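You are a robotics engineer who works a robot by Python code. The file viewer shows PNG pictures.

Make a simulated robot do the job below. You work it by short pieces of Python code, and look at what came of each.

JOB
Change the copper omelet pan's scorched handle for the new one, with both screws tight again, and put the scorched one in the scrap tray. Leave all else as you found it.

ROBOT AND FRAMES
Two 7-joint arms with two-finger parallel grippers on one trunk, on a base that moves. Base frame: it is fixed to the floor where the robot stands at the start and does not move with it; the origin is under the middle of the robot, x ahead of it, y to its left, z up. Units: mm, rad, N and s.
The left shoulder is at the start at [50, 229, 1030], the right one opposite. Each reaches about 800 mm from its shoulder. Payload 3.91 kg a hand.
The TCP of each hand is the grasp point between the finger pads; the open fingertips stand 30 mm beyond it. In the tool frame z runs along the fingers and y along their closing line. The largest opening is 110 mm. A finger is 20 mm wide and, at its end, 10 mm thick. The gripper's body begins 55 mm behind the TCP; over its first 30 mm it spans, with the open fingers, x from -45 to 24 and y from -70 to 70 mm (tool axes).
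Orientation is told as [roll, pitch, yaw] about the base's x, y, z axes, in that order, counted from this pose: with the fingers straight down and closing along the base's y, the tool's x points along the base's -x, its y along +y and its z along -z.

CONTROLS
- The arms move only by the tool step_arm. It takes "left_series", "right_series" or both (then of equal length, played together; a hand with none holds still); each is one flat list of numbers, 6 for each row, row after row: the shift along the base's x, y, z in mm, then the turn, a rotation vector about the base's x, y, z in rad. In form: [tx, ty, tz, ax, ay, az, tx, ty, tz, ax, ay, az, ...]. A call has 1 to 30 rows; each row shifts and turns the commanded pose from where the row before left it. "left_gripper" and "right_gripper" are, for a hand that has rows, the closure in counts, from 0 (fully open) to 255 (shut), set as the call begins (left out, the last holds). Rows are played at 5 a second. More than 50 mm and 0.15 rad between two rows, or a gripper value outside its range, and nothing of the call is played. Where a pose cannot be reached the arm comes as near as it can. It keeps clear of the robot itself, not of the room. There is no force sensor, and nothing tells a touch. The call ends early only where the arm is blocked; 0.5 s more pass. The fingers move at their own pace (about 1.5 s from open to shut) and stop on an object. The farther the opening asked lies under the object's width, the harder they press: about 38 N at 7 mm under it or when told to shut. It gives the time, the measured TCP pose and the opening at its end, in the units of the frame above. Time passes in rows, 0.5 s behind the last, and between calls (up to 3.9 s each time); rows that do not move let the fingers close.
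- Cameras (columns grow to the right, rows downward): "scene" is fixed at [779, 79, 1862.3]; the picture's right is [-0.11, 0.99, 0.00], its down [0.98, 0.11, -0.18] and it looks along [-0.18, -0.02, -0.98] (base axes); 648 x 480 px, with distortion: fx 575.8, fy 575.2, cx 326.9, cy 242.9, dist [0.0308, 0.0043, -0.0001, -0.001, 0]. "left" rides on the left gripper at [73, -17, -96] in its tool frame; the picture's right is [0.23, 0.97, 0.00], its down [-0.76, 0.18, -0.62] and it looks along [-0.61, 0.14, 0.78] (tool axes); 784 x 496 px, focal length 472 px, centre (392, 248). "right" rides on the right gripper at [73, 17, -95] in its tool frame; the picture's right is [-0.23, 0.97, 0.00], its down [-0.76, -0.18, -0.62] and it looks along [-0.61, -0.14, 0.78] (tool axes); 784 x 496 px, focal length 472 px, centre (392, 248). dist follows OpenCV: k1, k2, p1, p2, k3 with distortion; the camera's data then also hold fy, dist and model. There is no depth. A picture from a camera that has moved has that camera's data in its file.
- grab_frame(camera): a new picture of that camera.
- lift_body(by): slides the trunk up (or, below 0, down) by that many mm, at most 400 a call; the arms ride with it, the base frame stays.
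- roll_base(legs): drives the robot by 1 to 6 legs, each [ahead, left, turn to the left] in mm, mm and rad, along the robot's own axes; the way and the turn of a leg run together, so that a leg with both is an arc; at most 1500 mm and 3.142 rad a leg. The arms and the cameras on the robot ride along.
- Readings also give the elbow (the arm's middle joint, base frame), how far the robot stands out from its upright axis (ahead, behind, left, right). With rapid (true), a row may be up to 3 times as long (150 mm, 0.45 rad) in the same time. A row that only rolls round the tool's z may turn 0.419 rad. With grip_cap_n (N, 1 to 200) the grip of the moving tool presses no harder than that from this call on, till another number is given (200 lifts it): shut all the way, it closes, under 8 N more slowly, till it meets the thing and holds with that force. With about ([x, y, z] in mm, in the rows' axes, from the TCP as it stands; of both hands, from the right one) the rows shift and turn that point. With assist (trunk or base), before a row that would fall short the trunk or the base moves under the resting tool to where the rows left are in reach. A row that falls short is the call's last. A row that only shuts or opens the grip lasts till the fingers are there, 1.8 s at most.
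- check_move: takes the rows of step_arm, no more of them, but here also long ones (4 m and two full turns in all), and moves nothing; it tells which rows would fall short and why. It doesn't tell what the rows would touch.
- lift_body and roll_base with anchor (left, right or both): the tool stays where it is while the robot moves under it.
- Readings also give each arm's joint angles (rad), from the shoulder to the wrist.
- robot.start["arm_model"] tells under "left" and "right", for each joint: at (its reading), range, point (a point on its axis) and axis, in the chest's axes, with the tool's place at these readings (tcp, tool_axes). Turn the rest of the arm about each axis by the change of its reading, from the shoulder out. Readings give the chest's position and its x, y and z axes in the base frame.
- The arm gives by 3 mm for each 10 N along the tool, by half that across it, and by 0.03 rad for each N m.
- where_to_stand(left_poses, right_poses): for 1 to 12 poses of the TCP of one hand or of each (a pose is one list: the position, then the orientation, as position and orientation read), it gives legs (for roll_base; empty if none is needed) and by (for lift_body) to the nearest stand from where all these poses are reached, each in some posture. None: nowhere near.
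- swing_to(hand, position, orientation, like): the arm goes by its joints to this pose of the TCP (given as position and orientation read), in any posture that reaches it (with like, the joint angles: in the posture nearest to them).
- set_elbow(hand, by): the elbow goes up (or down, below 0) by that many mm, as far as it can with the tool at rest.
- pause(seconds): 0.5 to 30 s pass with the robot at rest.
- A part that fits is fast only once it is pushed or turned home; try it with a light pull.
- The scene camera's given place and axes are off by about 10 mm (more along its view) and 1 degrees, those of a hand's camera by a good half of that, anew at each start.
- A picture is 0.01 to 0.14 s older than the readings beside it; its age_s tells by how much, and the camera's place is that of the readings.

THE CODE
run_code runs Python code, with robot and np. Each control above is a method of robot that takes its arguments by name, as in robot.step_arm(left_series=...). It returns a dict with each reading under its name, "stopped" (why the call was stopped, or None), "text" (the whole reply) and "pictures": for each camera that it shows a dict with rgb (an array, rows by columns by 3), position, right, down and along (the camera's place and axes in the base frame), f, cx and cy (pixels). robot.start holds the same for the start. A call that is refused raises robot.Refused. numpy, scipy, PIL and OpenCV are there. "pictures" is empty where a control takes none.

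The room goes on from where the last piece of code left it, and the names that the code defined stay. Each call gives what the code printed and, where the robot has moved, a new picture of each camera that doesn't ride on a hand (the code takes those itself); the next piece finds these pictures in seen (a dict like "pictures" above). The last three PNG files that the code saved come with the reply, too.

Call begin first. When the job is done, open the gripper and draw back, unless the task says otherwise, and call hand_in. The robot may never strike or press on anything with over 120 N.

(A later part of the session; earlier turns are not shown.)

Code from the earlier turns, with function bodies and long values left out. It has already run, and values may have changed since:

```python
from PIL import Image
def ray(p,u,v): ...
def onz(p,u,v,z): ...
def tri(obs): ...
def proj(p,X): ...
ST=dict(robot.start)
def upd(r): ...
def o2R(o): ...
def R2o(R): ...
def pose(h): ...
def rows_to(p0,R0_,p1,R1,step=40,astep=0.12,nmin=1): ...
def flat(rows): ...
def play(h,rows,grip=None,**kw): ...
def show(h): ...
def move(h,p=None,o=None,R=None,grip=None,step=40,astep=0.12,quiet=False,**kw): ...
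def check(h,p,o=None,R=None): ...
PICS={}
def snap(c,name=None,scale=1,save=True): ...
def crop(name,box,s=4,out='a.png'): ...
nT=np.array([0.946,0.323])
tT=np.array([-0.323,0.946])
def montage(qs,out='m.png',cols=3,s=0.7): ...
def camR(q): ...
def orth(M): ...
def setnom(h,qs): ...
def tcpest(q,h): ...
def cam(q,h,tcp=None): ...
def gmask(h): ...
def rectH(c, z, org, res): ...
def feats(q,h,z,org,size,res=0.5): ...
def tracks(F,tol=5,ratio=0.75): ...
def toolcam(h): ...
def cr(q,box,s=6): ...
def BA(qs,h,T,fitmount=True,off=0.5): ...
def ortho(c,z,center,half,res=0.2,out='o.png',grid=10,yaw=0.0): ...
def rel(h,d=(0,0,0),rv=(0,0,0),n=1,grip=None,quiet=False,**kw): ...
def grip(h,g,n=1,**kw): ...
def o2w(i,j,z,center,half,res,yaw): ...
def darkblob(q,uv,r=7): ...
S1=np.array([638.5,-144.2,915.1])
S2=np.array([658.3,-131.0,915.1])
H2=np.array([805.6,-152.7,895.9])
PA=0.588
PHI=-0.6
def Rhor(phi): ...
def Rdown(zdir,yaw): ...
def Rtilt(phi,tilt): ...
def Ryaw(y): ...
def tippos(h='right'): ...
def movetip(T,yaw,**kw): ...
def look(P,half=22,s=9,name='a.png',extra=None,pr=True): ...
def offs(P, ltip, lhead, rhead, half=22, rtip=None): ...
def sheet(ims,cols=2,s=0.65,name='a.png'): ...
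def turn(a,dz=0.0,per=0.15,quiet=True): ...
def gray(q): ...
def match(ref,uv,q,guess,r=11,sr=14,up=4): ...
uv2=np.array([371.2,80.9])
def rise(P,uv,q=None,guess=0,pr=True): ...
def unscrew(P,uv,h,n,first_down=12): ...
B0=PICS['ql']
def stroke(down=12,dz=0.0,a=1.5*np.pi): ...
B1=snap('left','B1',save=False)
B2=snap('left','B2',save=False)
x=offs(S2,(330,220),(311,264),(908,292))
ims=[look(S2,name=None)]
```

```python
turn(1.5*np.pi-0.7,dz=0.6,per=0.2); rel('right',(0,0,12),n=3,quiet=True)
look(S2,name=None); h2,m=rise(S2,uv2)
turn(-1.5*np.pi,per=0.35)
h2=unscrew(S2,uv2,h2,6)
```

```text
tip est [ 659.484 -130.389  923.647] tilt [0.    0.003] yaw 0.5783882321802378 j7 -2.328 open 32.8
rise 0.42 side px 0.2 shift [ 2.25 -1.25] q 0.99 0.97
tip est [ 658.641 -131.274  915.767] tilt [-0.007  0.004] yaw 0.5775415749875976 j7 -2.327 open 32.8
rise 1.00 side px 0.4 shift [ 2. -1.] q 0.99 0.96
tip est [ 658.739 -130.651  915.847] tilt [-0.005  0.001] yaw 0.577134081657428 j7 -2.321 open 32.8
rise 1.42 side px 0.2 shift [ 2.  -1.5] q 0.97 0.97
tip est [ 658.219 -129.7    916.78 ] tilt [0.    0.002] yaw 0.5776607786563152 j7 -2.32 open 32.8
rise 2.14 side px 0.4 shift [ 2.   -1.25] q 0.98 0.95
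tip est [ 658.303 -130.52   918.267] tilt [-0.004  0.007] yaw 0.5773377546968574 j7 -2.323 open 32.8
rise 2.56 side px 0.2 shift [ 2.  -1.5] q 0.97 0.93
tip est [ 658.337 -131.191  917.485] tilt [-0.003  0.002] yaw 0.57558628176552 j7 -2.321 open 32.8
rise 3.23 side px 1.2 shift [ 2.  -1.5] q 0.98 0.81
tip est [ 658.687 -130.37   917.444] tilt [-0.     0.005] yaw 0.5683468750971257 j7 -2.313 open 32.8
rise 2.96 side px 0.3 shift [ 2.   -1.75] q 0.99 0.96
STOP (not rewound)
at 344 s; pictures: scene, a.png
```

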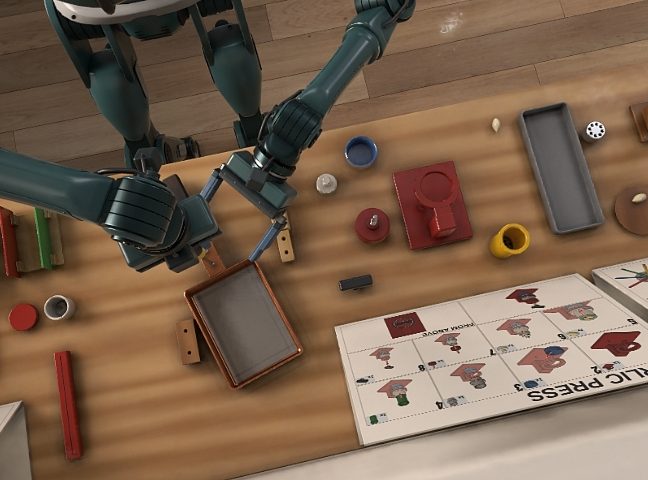

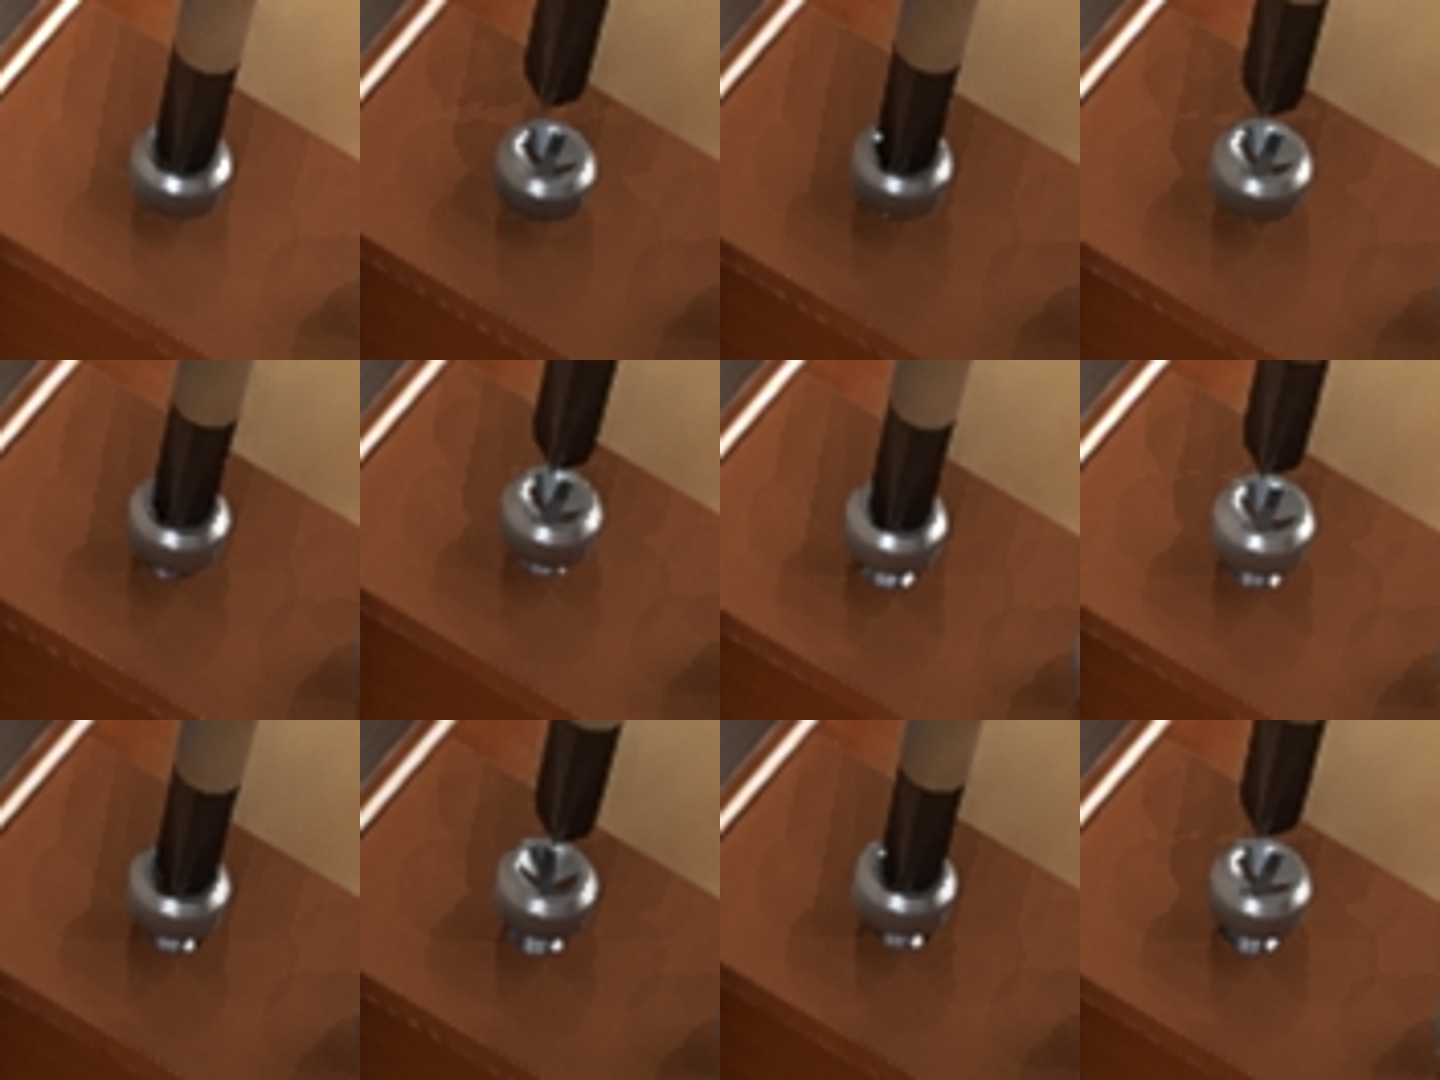

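```python
stroke(12.3,0); look(S2,name=None); rise(S2,uv2,guess=3)
rel('right',(0,0,60),n=3,quiet=True)
move('right',[660,-380,1170],[0,0,0.2])
move('left',[560,-80,1040],R=Rtilt(-0.6,0.8))
move('left',[520,-60,1080],[0,0,PHI+np.pi])
snap('left','L27',1.2)
move('left',[520,-200,1100],[0,0,3.4])
snap('left','L28',1.2)
```

```text
tip est [ 658.175 -130.343  917.71 ] tilt [-0.003  0.005] yaw 0.56994279329059 j7 -2.316 open 32.8
tip est [ 658.464 -130.347  922.676] tilt [-0.003  0.002] yaw 0.570505409416496 j7 -2.318 open 32.8
rise 3.06 side px -0.4 shift [ 2.  -1.5] q 0.97 0.84
right [660.8, -381.2, 1169.7] [-0.003, 0.001, 0.207] open 32.8 j [2.049, 0.782, -1.665, 1.759, -1.19, 1.747, -2.021] elb [572.5, -660.1, 1299.3] t 357.6
left [561.6, -79.5, 1039.1] [-0.001, 0.773, 2.543] open 110.2 j [0.663, 0.768, -0.557, 2.213, -2.007, 1.354, 0.07] elb [240.1, 143.5, 1023.5] t 359.2
left [519.0, -60.5, 1080.7] [0.004, -0.002, 2.544] open 110.2 j [1.361, 0.668, -1.056, 1.965, -1.574, 1.986, 0.326] elb [338.3, 148.3, 1149.6] t 361.1
left [519.5, -199.9, 1098.7] [0.0, 0.0, -2.88] open 110.2 j [1.719, 0.349, -1.412, 1.908, -1.367, 1.721, 1.517] elb [409.4, 79.1, 1241.2] t 363.2
at 363 s; pictures: scene, L27.png, L28.png
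```

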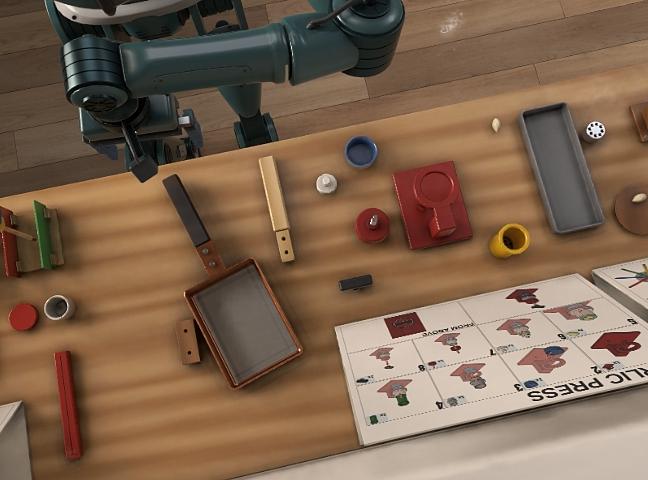

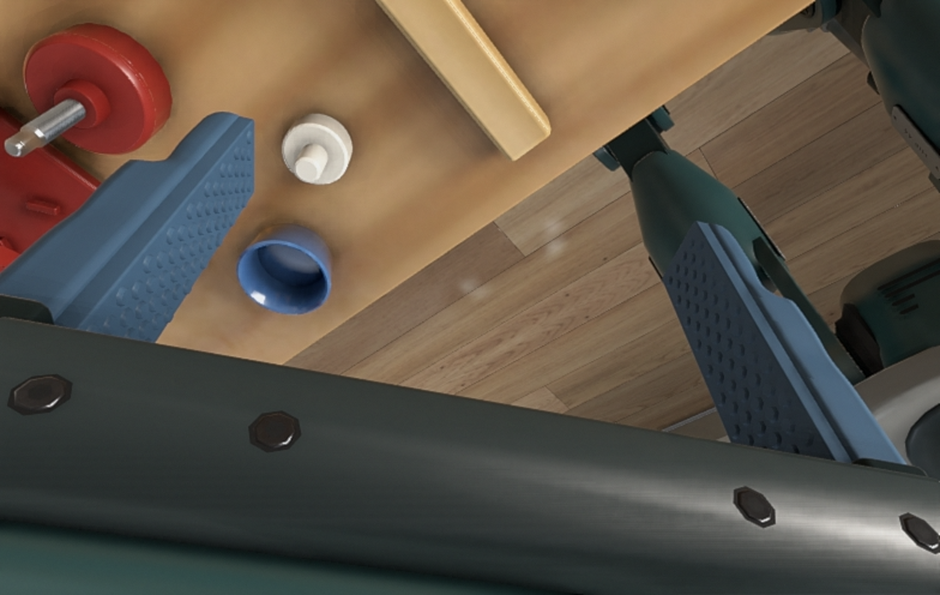

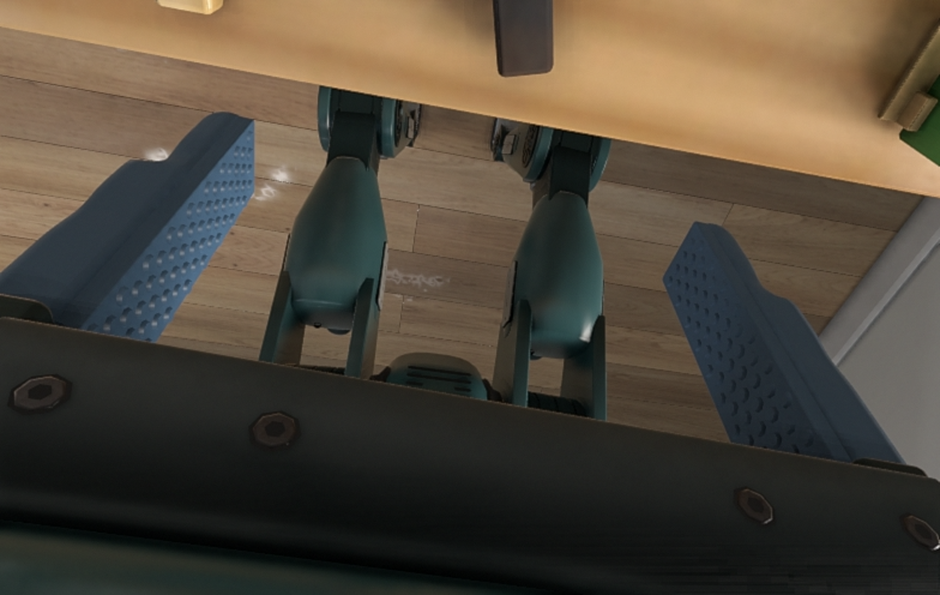

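```python
c27,c28=cam(PICS['L27'],'left'),cam(PICS['L28'],'left'); Sx=seen['scene']
for nm,ob in (('thigh low',[(c27,650/1.2,155/1.2),(c28,350/1.2,158/1.2)]),('knee',[(c28,352/1.2,113/1.2),(Sx,255,131)]),('pelvis',[(c27,890/1.2,285/1.2),(c28,440/1.2,378/1.2)])):
    X,e=tri(ob); print(nm,X,e,'n',X[:2]@nT,'t',X[:2]@tT)
X=onz(c28,400/1.2,95/1.2,877);print('edge',X[:2]@nT)
print(ST['robot x, y, heading'],ST['chest position'])
```

```text
thigh low [ 272.533 -169.078  594.08 ] [1.1, 1.1] n 203.2039170388921 t -247.97631337368597
knee [ 289.213 -151.969  531.912] [4.8, 4.8] n 224.50938702791683 t -237.17828174440737
pelvis [  31.806 -403.529  631.384] [2.9, 2.9] n -100.25126368597034 t -392.0117263069801
edge 383.72424775167093
[186.4, -335.8, 0.33] [186.6, -335.1, 1192.6]
at 363 s; pictures: none, as the robot has not moved
```

```python
r=upd(robot.roll_base(legs=[[77,-40,0]])); print(r['stopped'],ST['robot x, y, heading'])
move('right',[680,-480,1190],[0,0,0.2])
move('left',[620,-150,1060],[0,0,2.0],grip=190,quiet=True)
move('left',S1+[0,0,110],[0,0,PA])
q=snap('left','L29',1.2)
move('left',S1+[0,0,55],[0,0,PA],step=20)
q2=snap('left','L30',1.5)
ws=[ortho(cam(x,'left'),919,(S1+S2)/2,30,0.1,None,yaw=PA) for x in (q,q2)]
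Image.fromarray(np.hstack(ws)).save('o.png')
```

```text
None [272.8, -349.3, 0.328]
right [678.0, -478.4, 1191.6] [0.001, -0.001, 0.203] open 32.8 j [2.149, 1.086, -1.578, 2.058, -1.082, 1.876, -1.967] elb [607.4, -754.6, 1281.4] t 365.6
left [638.7, -143.3, 1025.2] [-0.004, 0.006, 0.59] open 28.2 j [1.504, 0.503, -1.417, 1.859, -1.588, 1.7, -1.531] elb [469.8, 100.6, 1176.9] t 371.9
left [640.4, -144.6, 970.2] [0.002, -0.004, 0.589] open 28.2 j [1.414, 0.503, -1.491, 1.859, -1.707, 1.616, -1.536] elb [465.4, 99.1, 1148.6] t 373.0
at 373 s; pictures: scene, L29.png, L30.png, o.png
```

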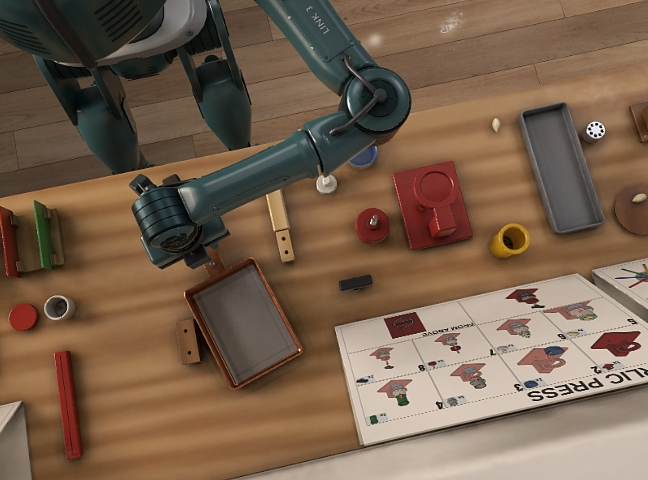

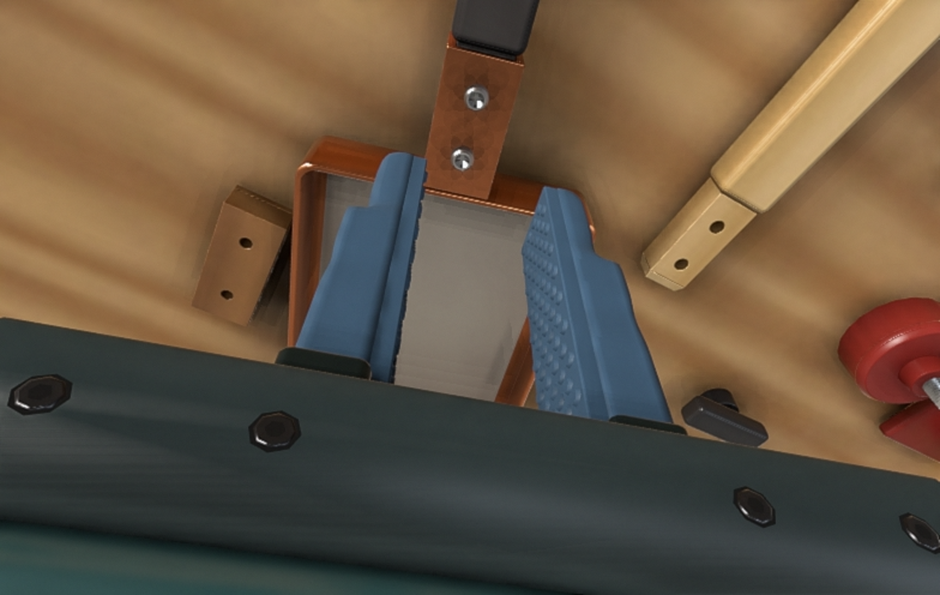

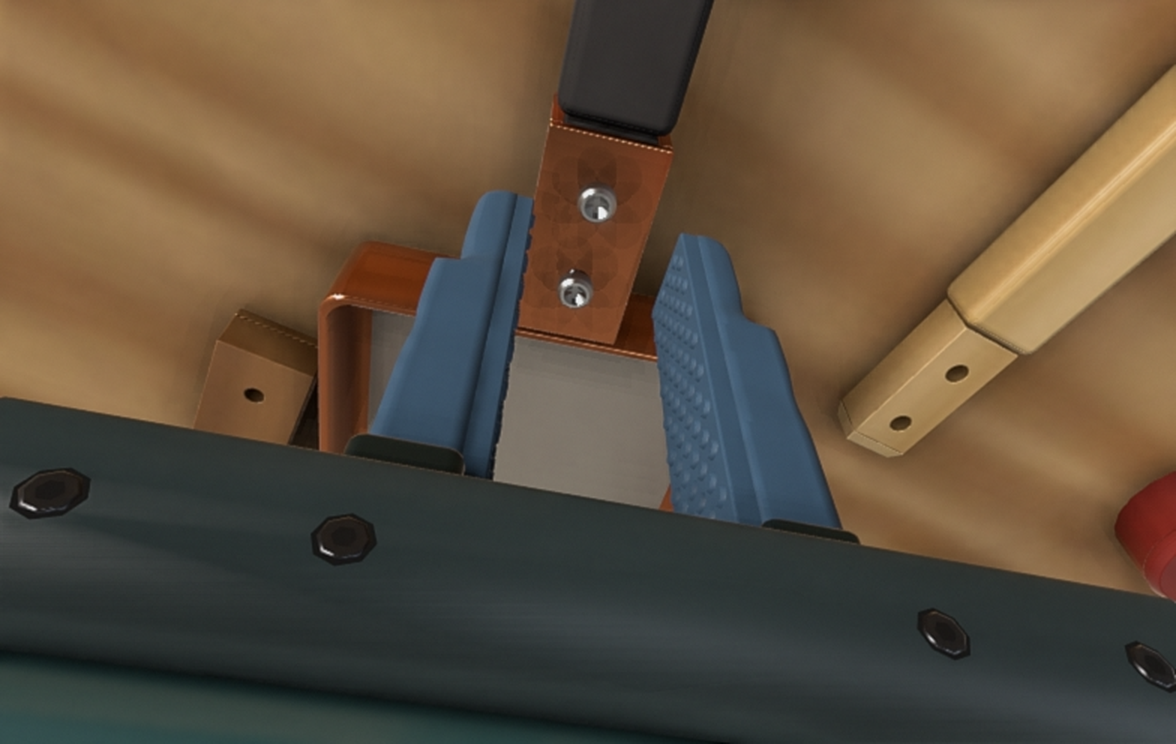

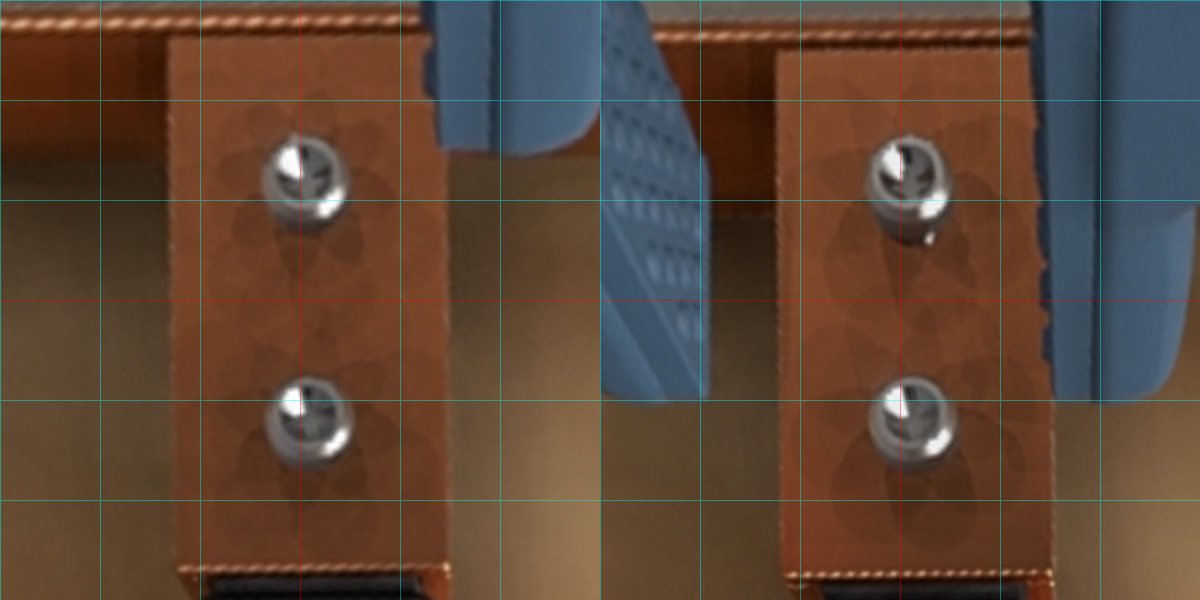

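```python
mid=(S1+S2)/2
s1n=o2w(312,420,919,mid,30,0.1,PA); s2n=o2w(309,178,919,mid,30,0.1,PA)
p,R=cam(q2,'left')['tcp']; print(p,s1n,s2n,R[:,2])
d=np.array([s1n[0],s1n[1],950])-p
rel('left',d,n=3,grip=205)
q=snap('left','L31',save=False); c=cam(q,'left'); print(c['tcp'][0])
ortho(c,919,s1n,25,0.08,'o.png',yaw=PA,grid=5); crop(q,(300,90,490,260),5,'a.png')
```

```text
[ 640.045 -144.247  970.986] [ 639.081 -145.255  919.   ] [ 659.05  -131.582  919.   ] [ 0.003  0.004 -1.   ]
left [639.5, -146.0, 950.9] [0.002, -0.004, 0.589] open 21.1 j [1.396, 0.501, -1.534, 1.854, -1.737, 1.571, -1.534] elb [463.7, 97.9, 1145.6] t 373.9
[ 639.131 -145.344  950.535]
at 374 s; pictures: scene, o.png, a.png
```

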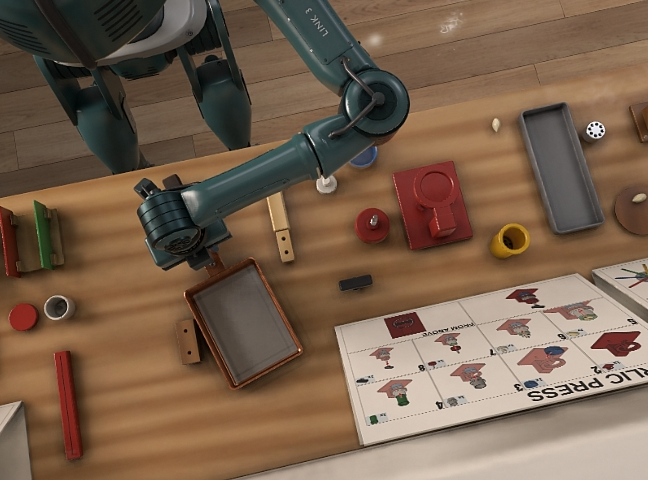

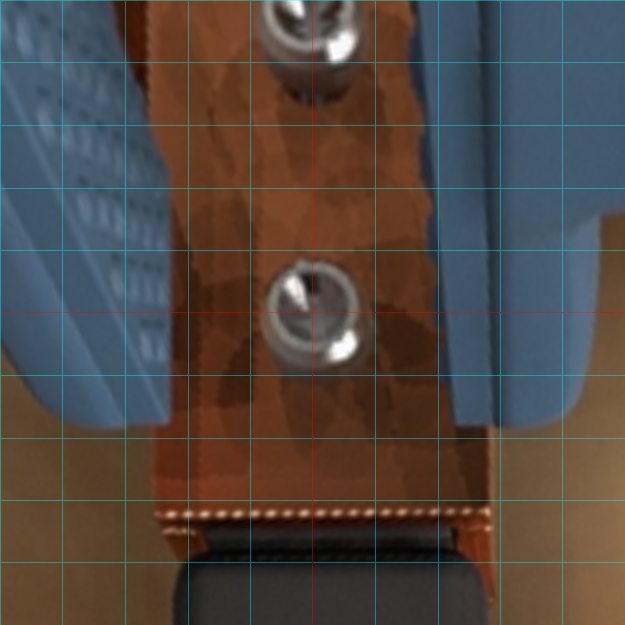

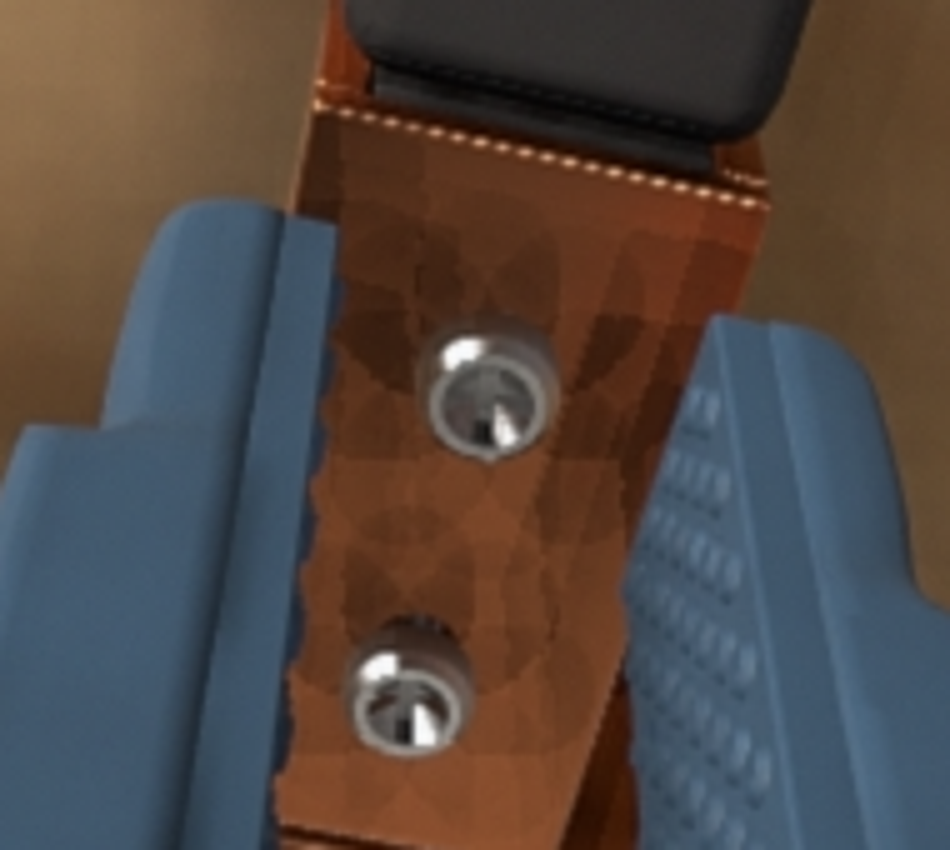

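```python
rel('left',(0,0,-7.8),n=3)
qa=snap('left','qa',save=False)
grip('left',255,grip_cap_n=15); grip('left',255)
qb=snap('left','qb',save=False); print(cam(qb,'left')['tcp'][0])
rel('left',(0,0,4),n=3)
qc=snap('left','qc',save=False)
rel('left',(0,0,6),n=3)
qd=snap('left','qd',save=False)
def strip(qs,box=(340,80,460,230),s=3.3,name='a.png'):
    Image.fromarray(np.hstack([cr(q,box,s) for q in qs])).save(name)
strip([qa,qb,qc,qd])
```

```text
left [639.6, -145.9, 943.3] [0.002, -0.007, 0.589] open 21.1 j [1.382, 0.501, -1.543, 1.852, -1.752, 1.559, -1.534] elb [462.8, 99.9, 1141.5] t 374.8
left [639.6, -145.9, 943.3] [0.002, -0.005, 0.589] open 8.2 j [1.382, 0.501, -1.543, 1.852, -1.752, 1.559, -1.534] elb [462.8, 99.9, 1141.5] t 376.0
left [639.6, -145.9, 943.3] [0.002, -0.005, 0.589] open 8.2 j [1.382, 0.501, -1.543, 1.852, -1.752, 1.559, -1.534] elb [462.8, 99.9, 1141.5] t 376.3
[ 639.722 -145.463  942.841]
left [637.7, -146.3, 946.9] [0.002, -0.005, 0.589] open 8.2 j [1.389, 0.503, -1.538, 1.854, -1.745, 1.564, -1.534] elb [462.5, 97.7, 1142.9] t 377.2
left [637.6, -145.9, 953.0] [0.002, -0.005, 0.589] open 8.2 j [1.398, 0.503, -1.531, 1.857, -1.733, 1.574, -1.532] elb [463.9, 100.3, 1145.9] t 378.1
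at 378 s; pictures: scene, a.png
```

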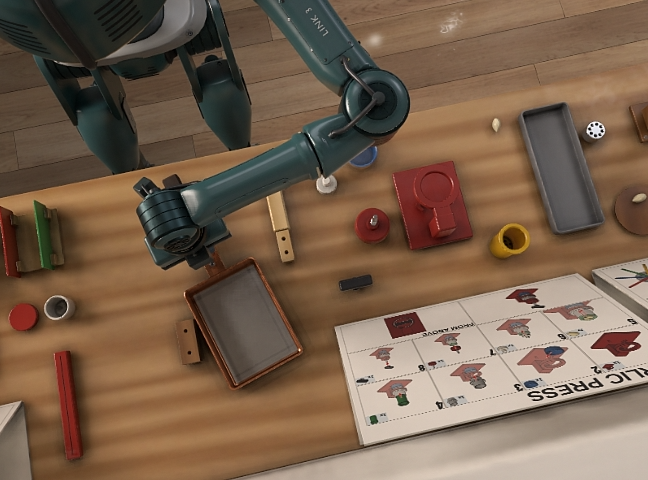

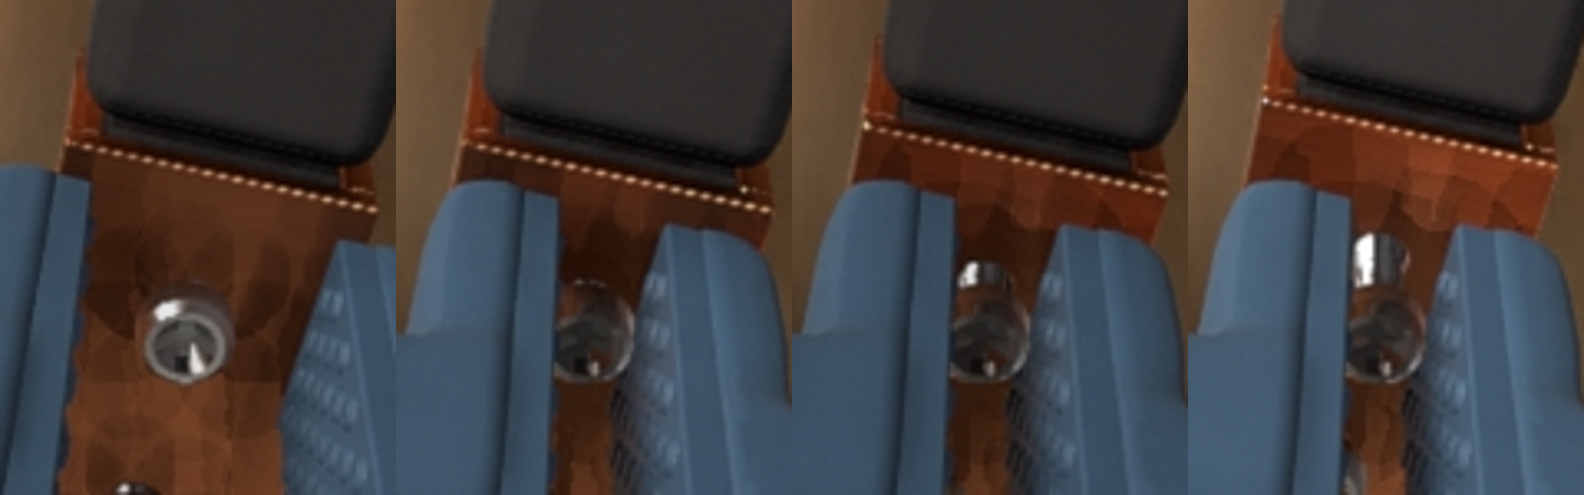

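```python
qs=[]
for dz in (6,5,5,12):
    rel('left',(0,0,dz),n=3); qs.append(snap('left','qa',save=False))
strip(qs,box=(340,50,460,210))
PULL1=[qb,qc,qd]+qs
```

```text
left [638.1, -145.1, 958.7] [0.003, -0.005, 0.589] open 8.2 j [1.407, 0.503, -1.522, 1.861, -1.723, 1.585, -1.531] elb [464.4, 97.3, 1147.4] t 379.0
left [637.3, -146.3, 962.0] [0.001, -0.005, 0.589] open 8.2 j [1.415, 0.503, -1.517, 1.862, -1.712, 1.592, -1.531] elb [463.4, 101.9, 1150.8] t 379.9
left [638.7, -146.0, 969.0] [0.001, -0.005, 0.589] open 8.2 j [1.424, 0.503, -1.51, 1.864, -1.703, 1.6, -1.529] elb [464.8, 99.6, 1152.5] t 380.8
left [638.3, -145.7, 980.1] [0.001, -0.005, 0.589] open 8.2 j [1.443, 0.503, -1.494, 1.868, -1.679, 1.62, -1.527] elb [465.1, 101.3, 1157.7] t 381.7
at 382 s; pictures: scene, a.png
```

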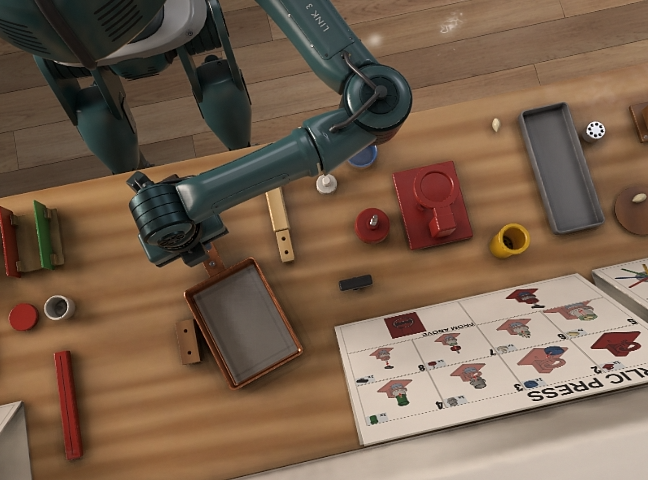

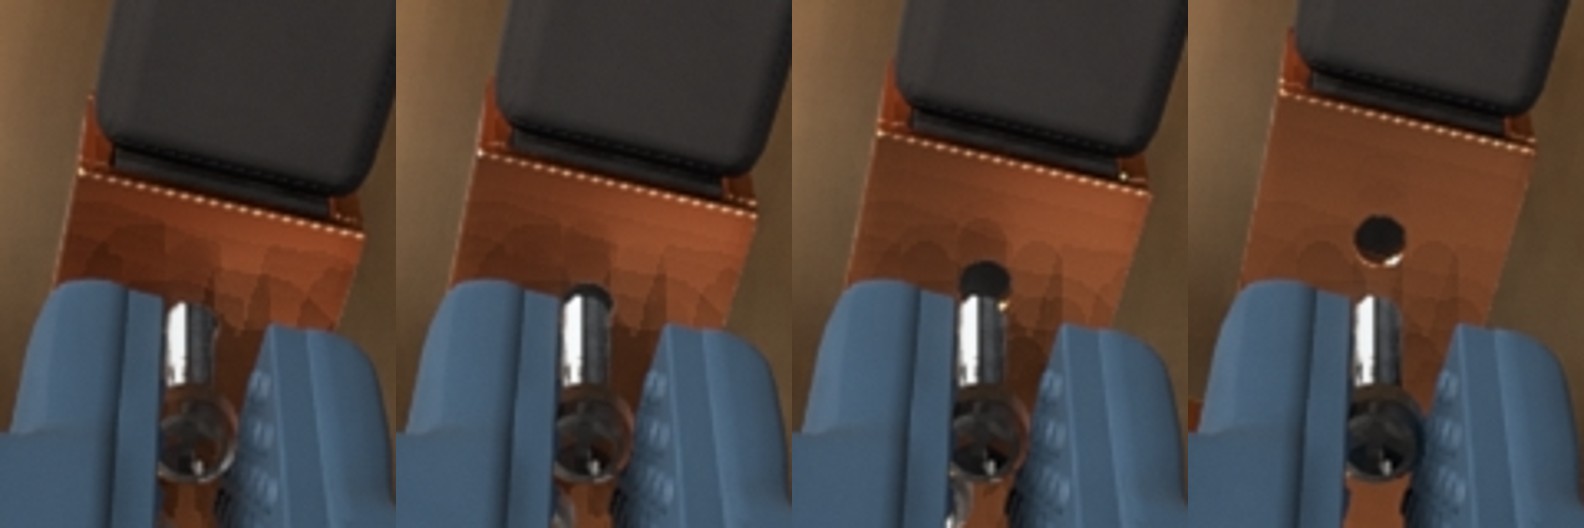

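```python
def toolpt(h,uv,zt):
    o,d=ray(toolcam(h),*uv); return o+d*(zt-o[2])/d[2]
for q,uv in ((PULL1[5],(398.5,135.8)),(PULL1[6],(398.2,122.1))):
    c=cam(q,'left'); print(c['tcp'][0],toolpt('left',uv,c['tcp'][0][2]-911.3),onz(c,*uv,911.3))
print('tip edge',toolpt('left',(398,139.7),48.5))
rel('left',(0,0,15),quiet=True)
check('left',H2+[0,0,40],[0,0,PA])
move('left',H2+[0,0,100],[0,0,PA],step=30)
qh=snap('left','qh',save=False)
move('left',H2+[0,0,62],[0,0,PA],step=15)
q=snap('left','qa',1.2)
for x in (qh,q):
    c=cam(x,'left'); uv=darkblob(x,proj(c,H2)-.5,8)+.5; print(uv,onz(c,*uv,895.9),c['tcp'][0])
strip([qh,q],box=(340,50,460,210),s=5)
```

```text
[ 638.752 -145.728  968.648] [-0.555  0.225 57.348] [ 639.298 -145.023  911.3  ]
[ 638.109 -145.005  980.366] [-0.61   0.069 69.066] [ 638.872 -144.352  911.3  ]
tip edge [ 2.06  -0.556 48.5  ]
every row is in reach
left [806.2, -155.0, 995.7] [0.005, 0.001, 0.587] open 8.2 j [1.518, 0.052, -1.484, 0.925, -1.663, 1.613, -2.016] elb [535.4, -17.3, 1178.4] t 384.0
left [804.7, -151.0, 958.5] [-0.007, -0.004, 0.588] open 8.2 j [1.456, 0.066, -1.51, 0.932, -1.695, 1.538, -2.019] elb [537.6, -14.4, 1157.1] t 385.0
[401.604  92.149] [ 805.466 -152.715  895.9  ] [ 806.293 -154.364  995.889]
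[399.976 124.798] [ 804.081 -152.055  895.9  ] [ 805.111 -151.143  957.705]
at 385 s; pictures: scene, qa.png, a.png
```

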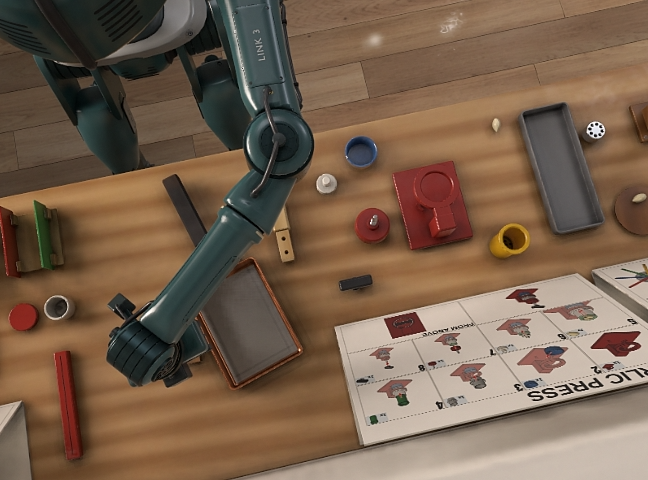

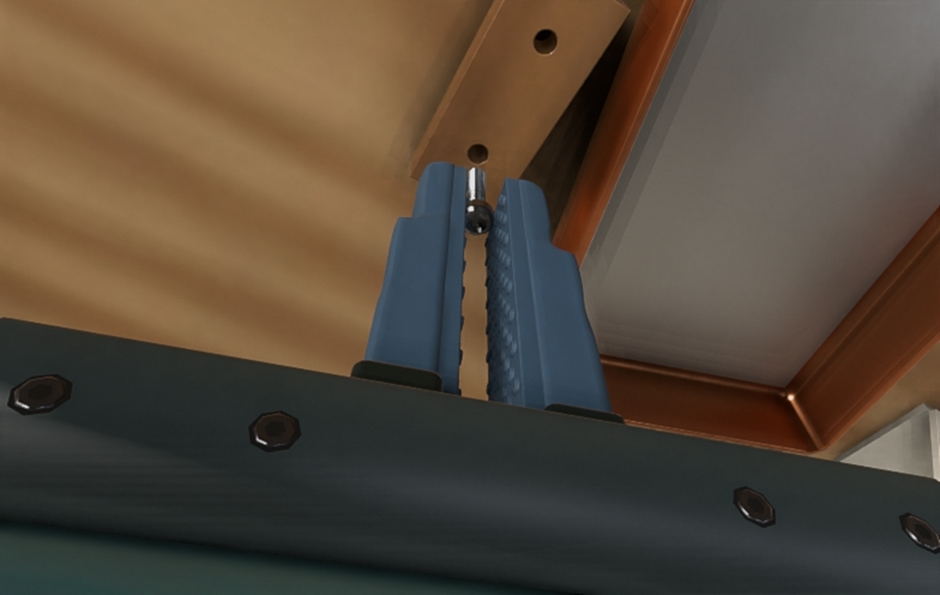

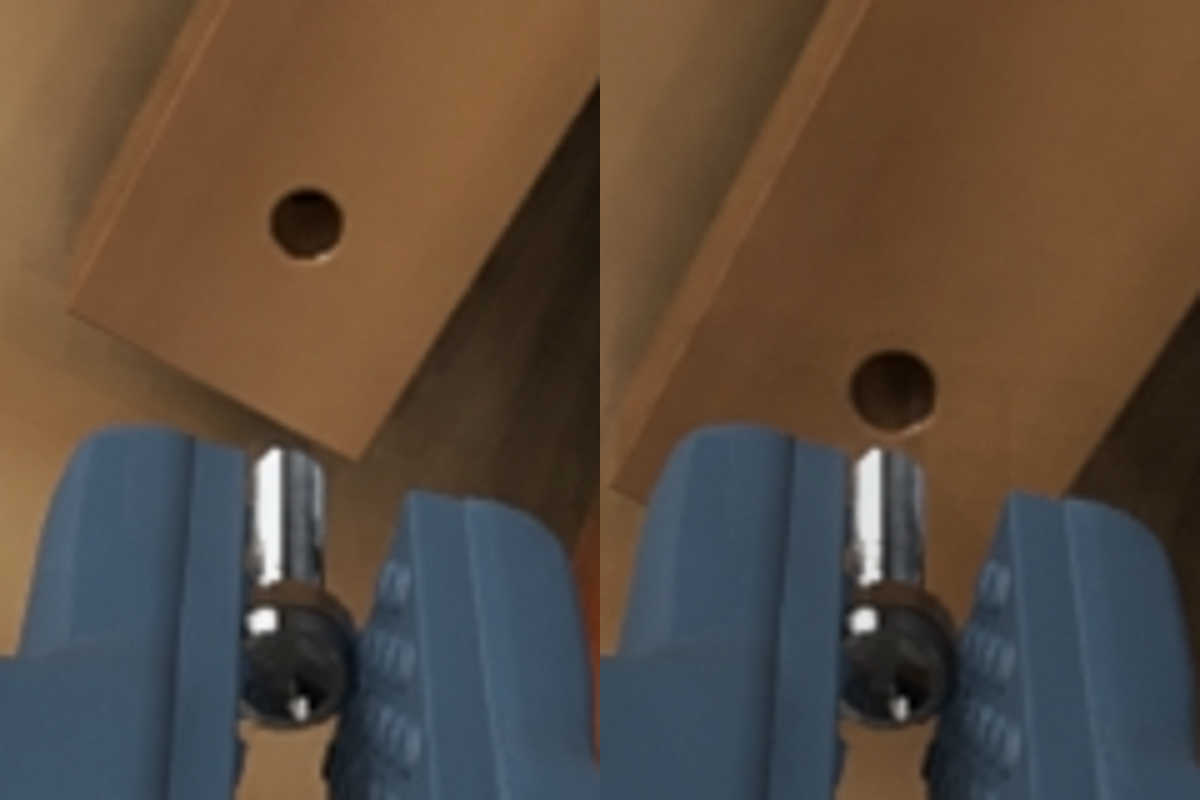

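```python
SCT=np.array([-0.5,0.0,48.5])
def hole_corr(q,uv,ztop,sct=None):
    sct=SCT if sct is None else sct
    c=cam(q,'left'); p,R=c['tcp']; Hh=onz(c,*uv,ztop); d=Hh-(p+R@sct); print('hole-tip',d); return d
d=hole_corr(q,(398.6,128.4),895.9)
rel('left',(d[0],d[1],d[2]+6),n=2); qa=snap('left','qa',save=False)
rel('left',(0,0,-4),n=2); qb=snap('left','qb',save=False)
strip([qa,qb,PULL1[5],PULL1[4]],box=(375,110,425,200),s=8)
```

```text
hole-tip [ -0.508  -0.371 -13.309]
left [804.5, -152.1, 951.2] [-0.007, -0.002, 0.588] open 8.2 j [1.445, 0.065, -1.515, 0.93, -1.7, 1.527, -2.019] elb [537.6, -14.8, 1155.1] t 385.9
left [804.6, -152.4, 946.2] [-0.007, -0.004, 0.588] open 8.2 j [1.438, 0.065, -1.518, 0.929, -1.702, 1.518, -2.021] elb [534.2, -14.3, 1153.2] t 386.6
at 387 s; pictures: scene, a.png
```

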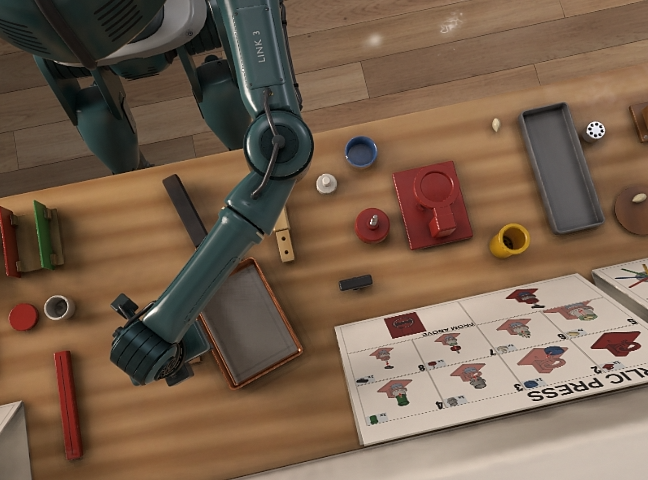

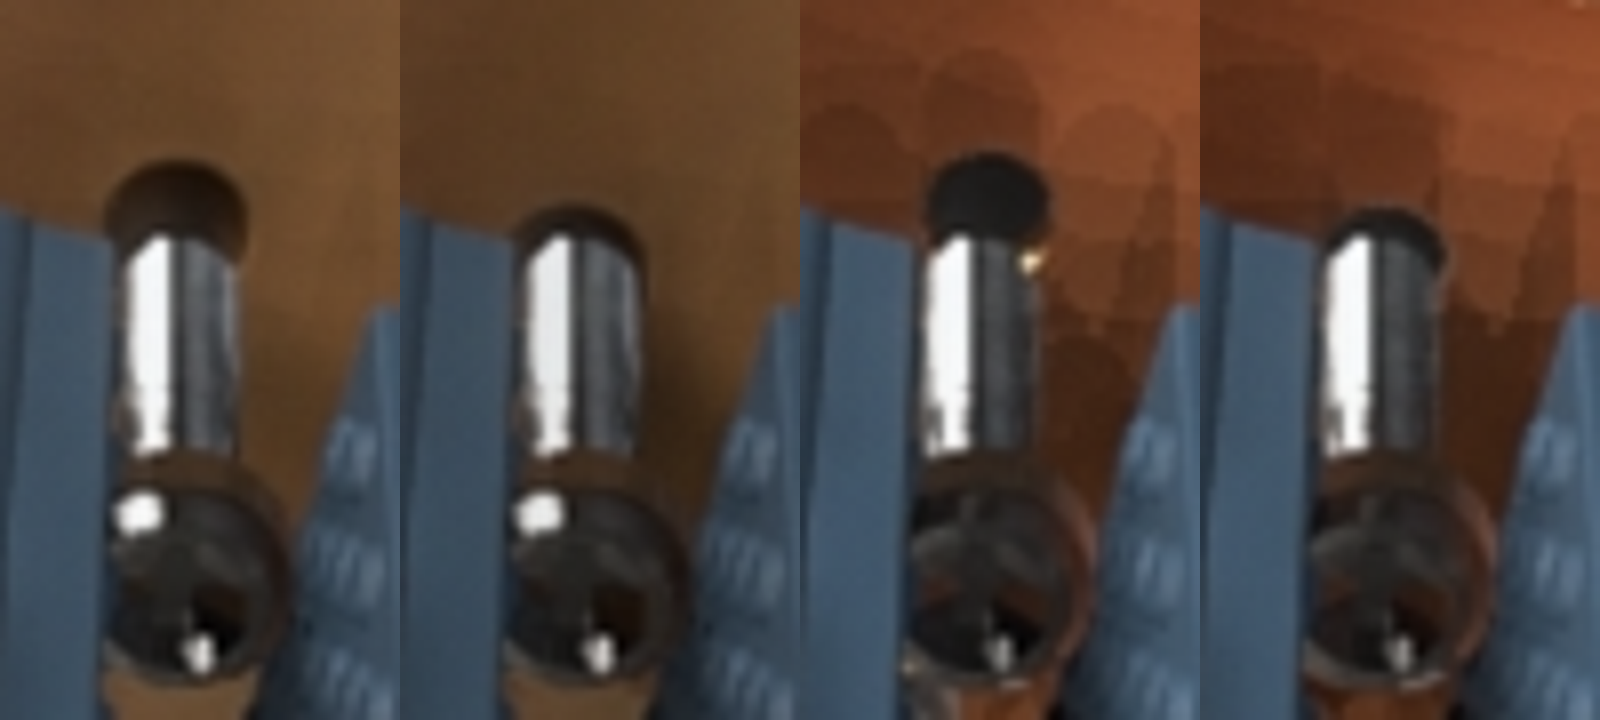

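```python
qs=[]
for dz in (4,4,4,3):
    rel('left',(0,0,-dz),n=2); qs.append(snap('left','qa',save=False))
strip(qs,box=(375,110,425,200),s=8)
```

```text
left [805.4, -151.8, 944.1] [-0.007, -0.004, 0.588] open 8.2 j [1.433, 0.063, -1.522, 0.925, -1.705, 1.513, -2.021] elb [534.4, -16.8, 1147.6] t 387.3
left [805.5, -151.9, 939.2] [-0.007, -0.004, 0.588] open 8.2 j [1.426, 0.061, -1.524, 0.92, -1.709, 1.506, -2.025] elb [534.0, -17.5, 1147.5] t 388.2
left [804.9, -151.6, 935.3] [-0.007, -0.004, 0.588] open 8.2 j [1.421, 0.058, -1.527, 0.915, -1.71, 1.499, -2.026] elb [537.0, -18.3, 1148.0] t 388.9
left [804.7, -150.7, 932.3] [-0.007, -0.004, 0.588] open 8.2 j [1.417, 0.058, -1.529, 0.911, -1.712, 1.496, -2.028] elb [533.7, -14.7, 1148.2] t 389.5
at 390 s; pictures: scene, a.png
```

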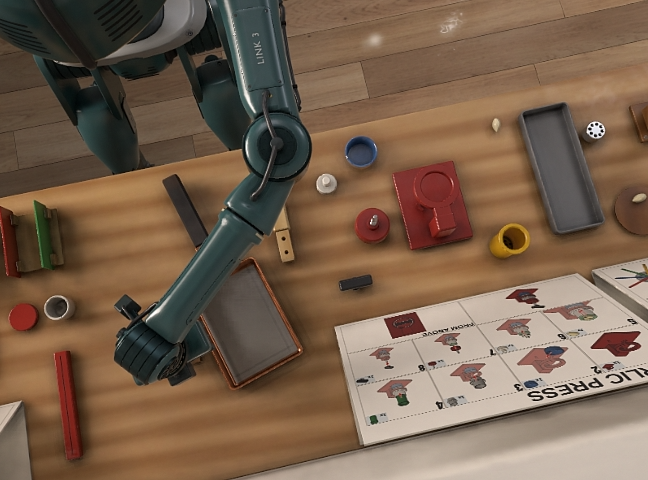

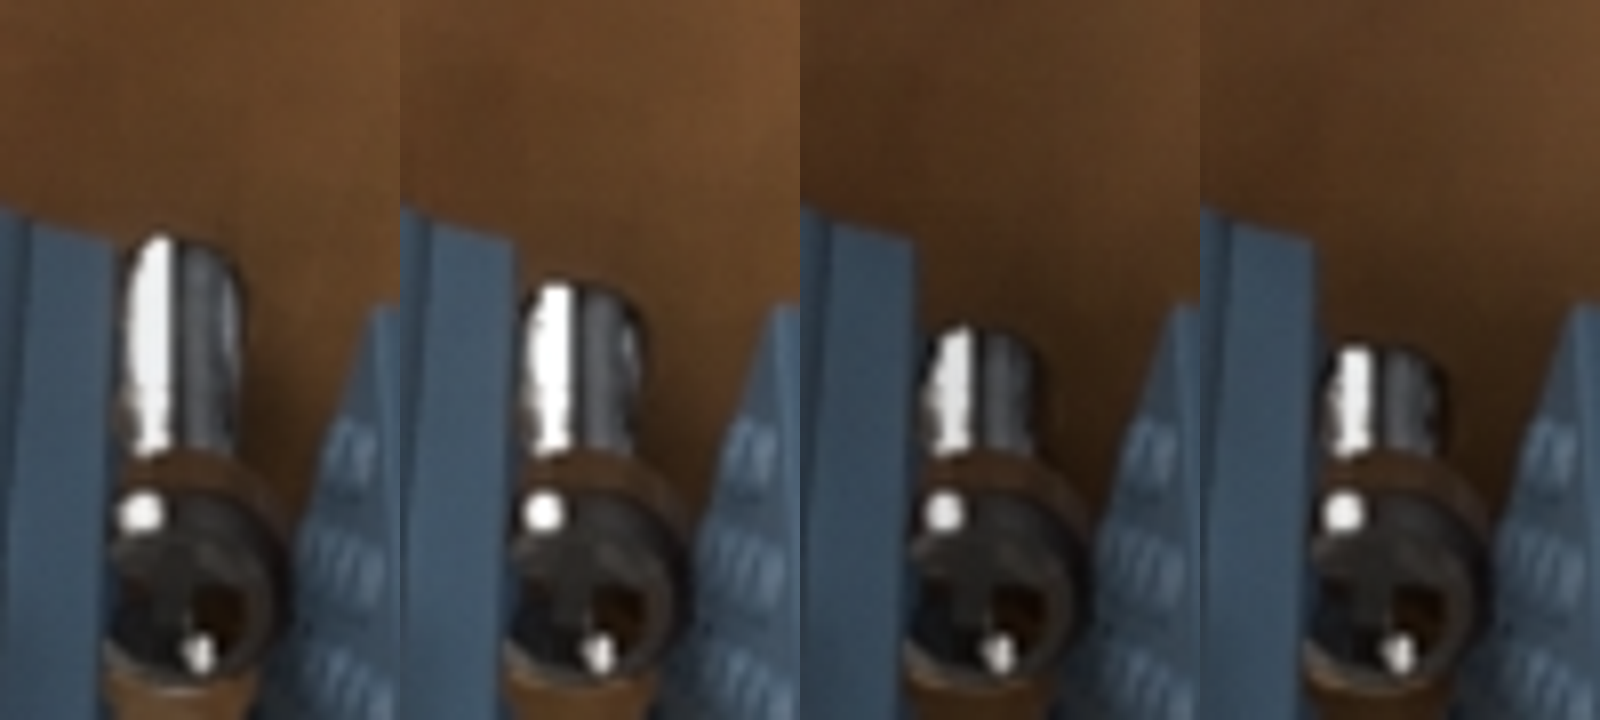

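```python
grip('left',205,n=2); qa=snap('left','qa',save=False)
rel('left',(0,0,25),n=3); qb=snap('left','qb',save=False)
rel('left',(0,0,35),n=2,quiet=True); qc=snap('left','qc',save=False)
strip([qa,qb,qc],box=(340,60,460,220),s=4,name='b.png')
move('left',[s2n[0],s2n[1],995],[0,0,PA],step=30)
move('left',[s2n[0],s2n[1],952],[0,0,PA],step=15)
q=snap('left','qa',save=False); c=cam(q,'left'); print(c['tcp'][0])
ortho(c,919,s2n,25,0.08,'o.png',yaw=PA,grid=5);
```

```text
left [806.6, -152.0, 931.9] [-0.004, 0.007, 0.588] open 21.4 j [1.415, 0.049, -1.529, 0.895, -1.709, 1.499, -2.037] elb [537.5, -18.5, 1144.5] t 390.3
left [804.6, -150.1, 956.2] [-0.004, 0.005, 0.588] open 21.4 j [1.456, 0.059, -1.511, 0.918, -1.689, 1.539, -2.026] elb [537.5, -17.4, 1157.5] t 391.3
left [659.1, -132.5, 996.1] [0.0, -0.007, 0.586] open 21.4 j [1.477, 0.497, -1.48, 1.787, -1.651, 1.632, -1.6] elb [471.1, 100.6, 1168.2] t 393.7
left [660.1, -131.5, 950.1] [0.0, 0.005, 0.587] open 21.4 j [1.403, 0.496, -1.529, 1.763, -1.719, 1.562, -1.623] elb [462.7, 98.4, 1144.4] t 394.7
[ 659.955 -131.718  950.625]
at 395 s; pictures: scene, b.png, o.png
```

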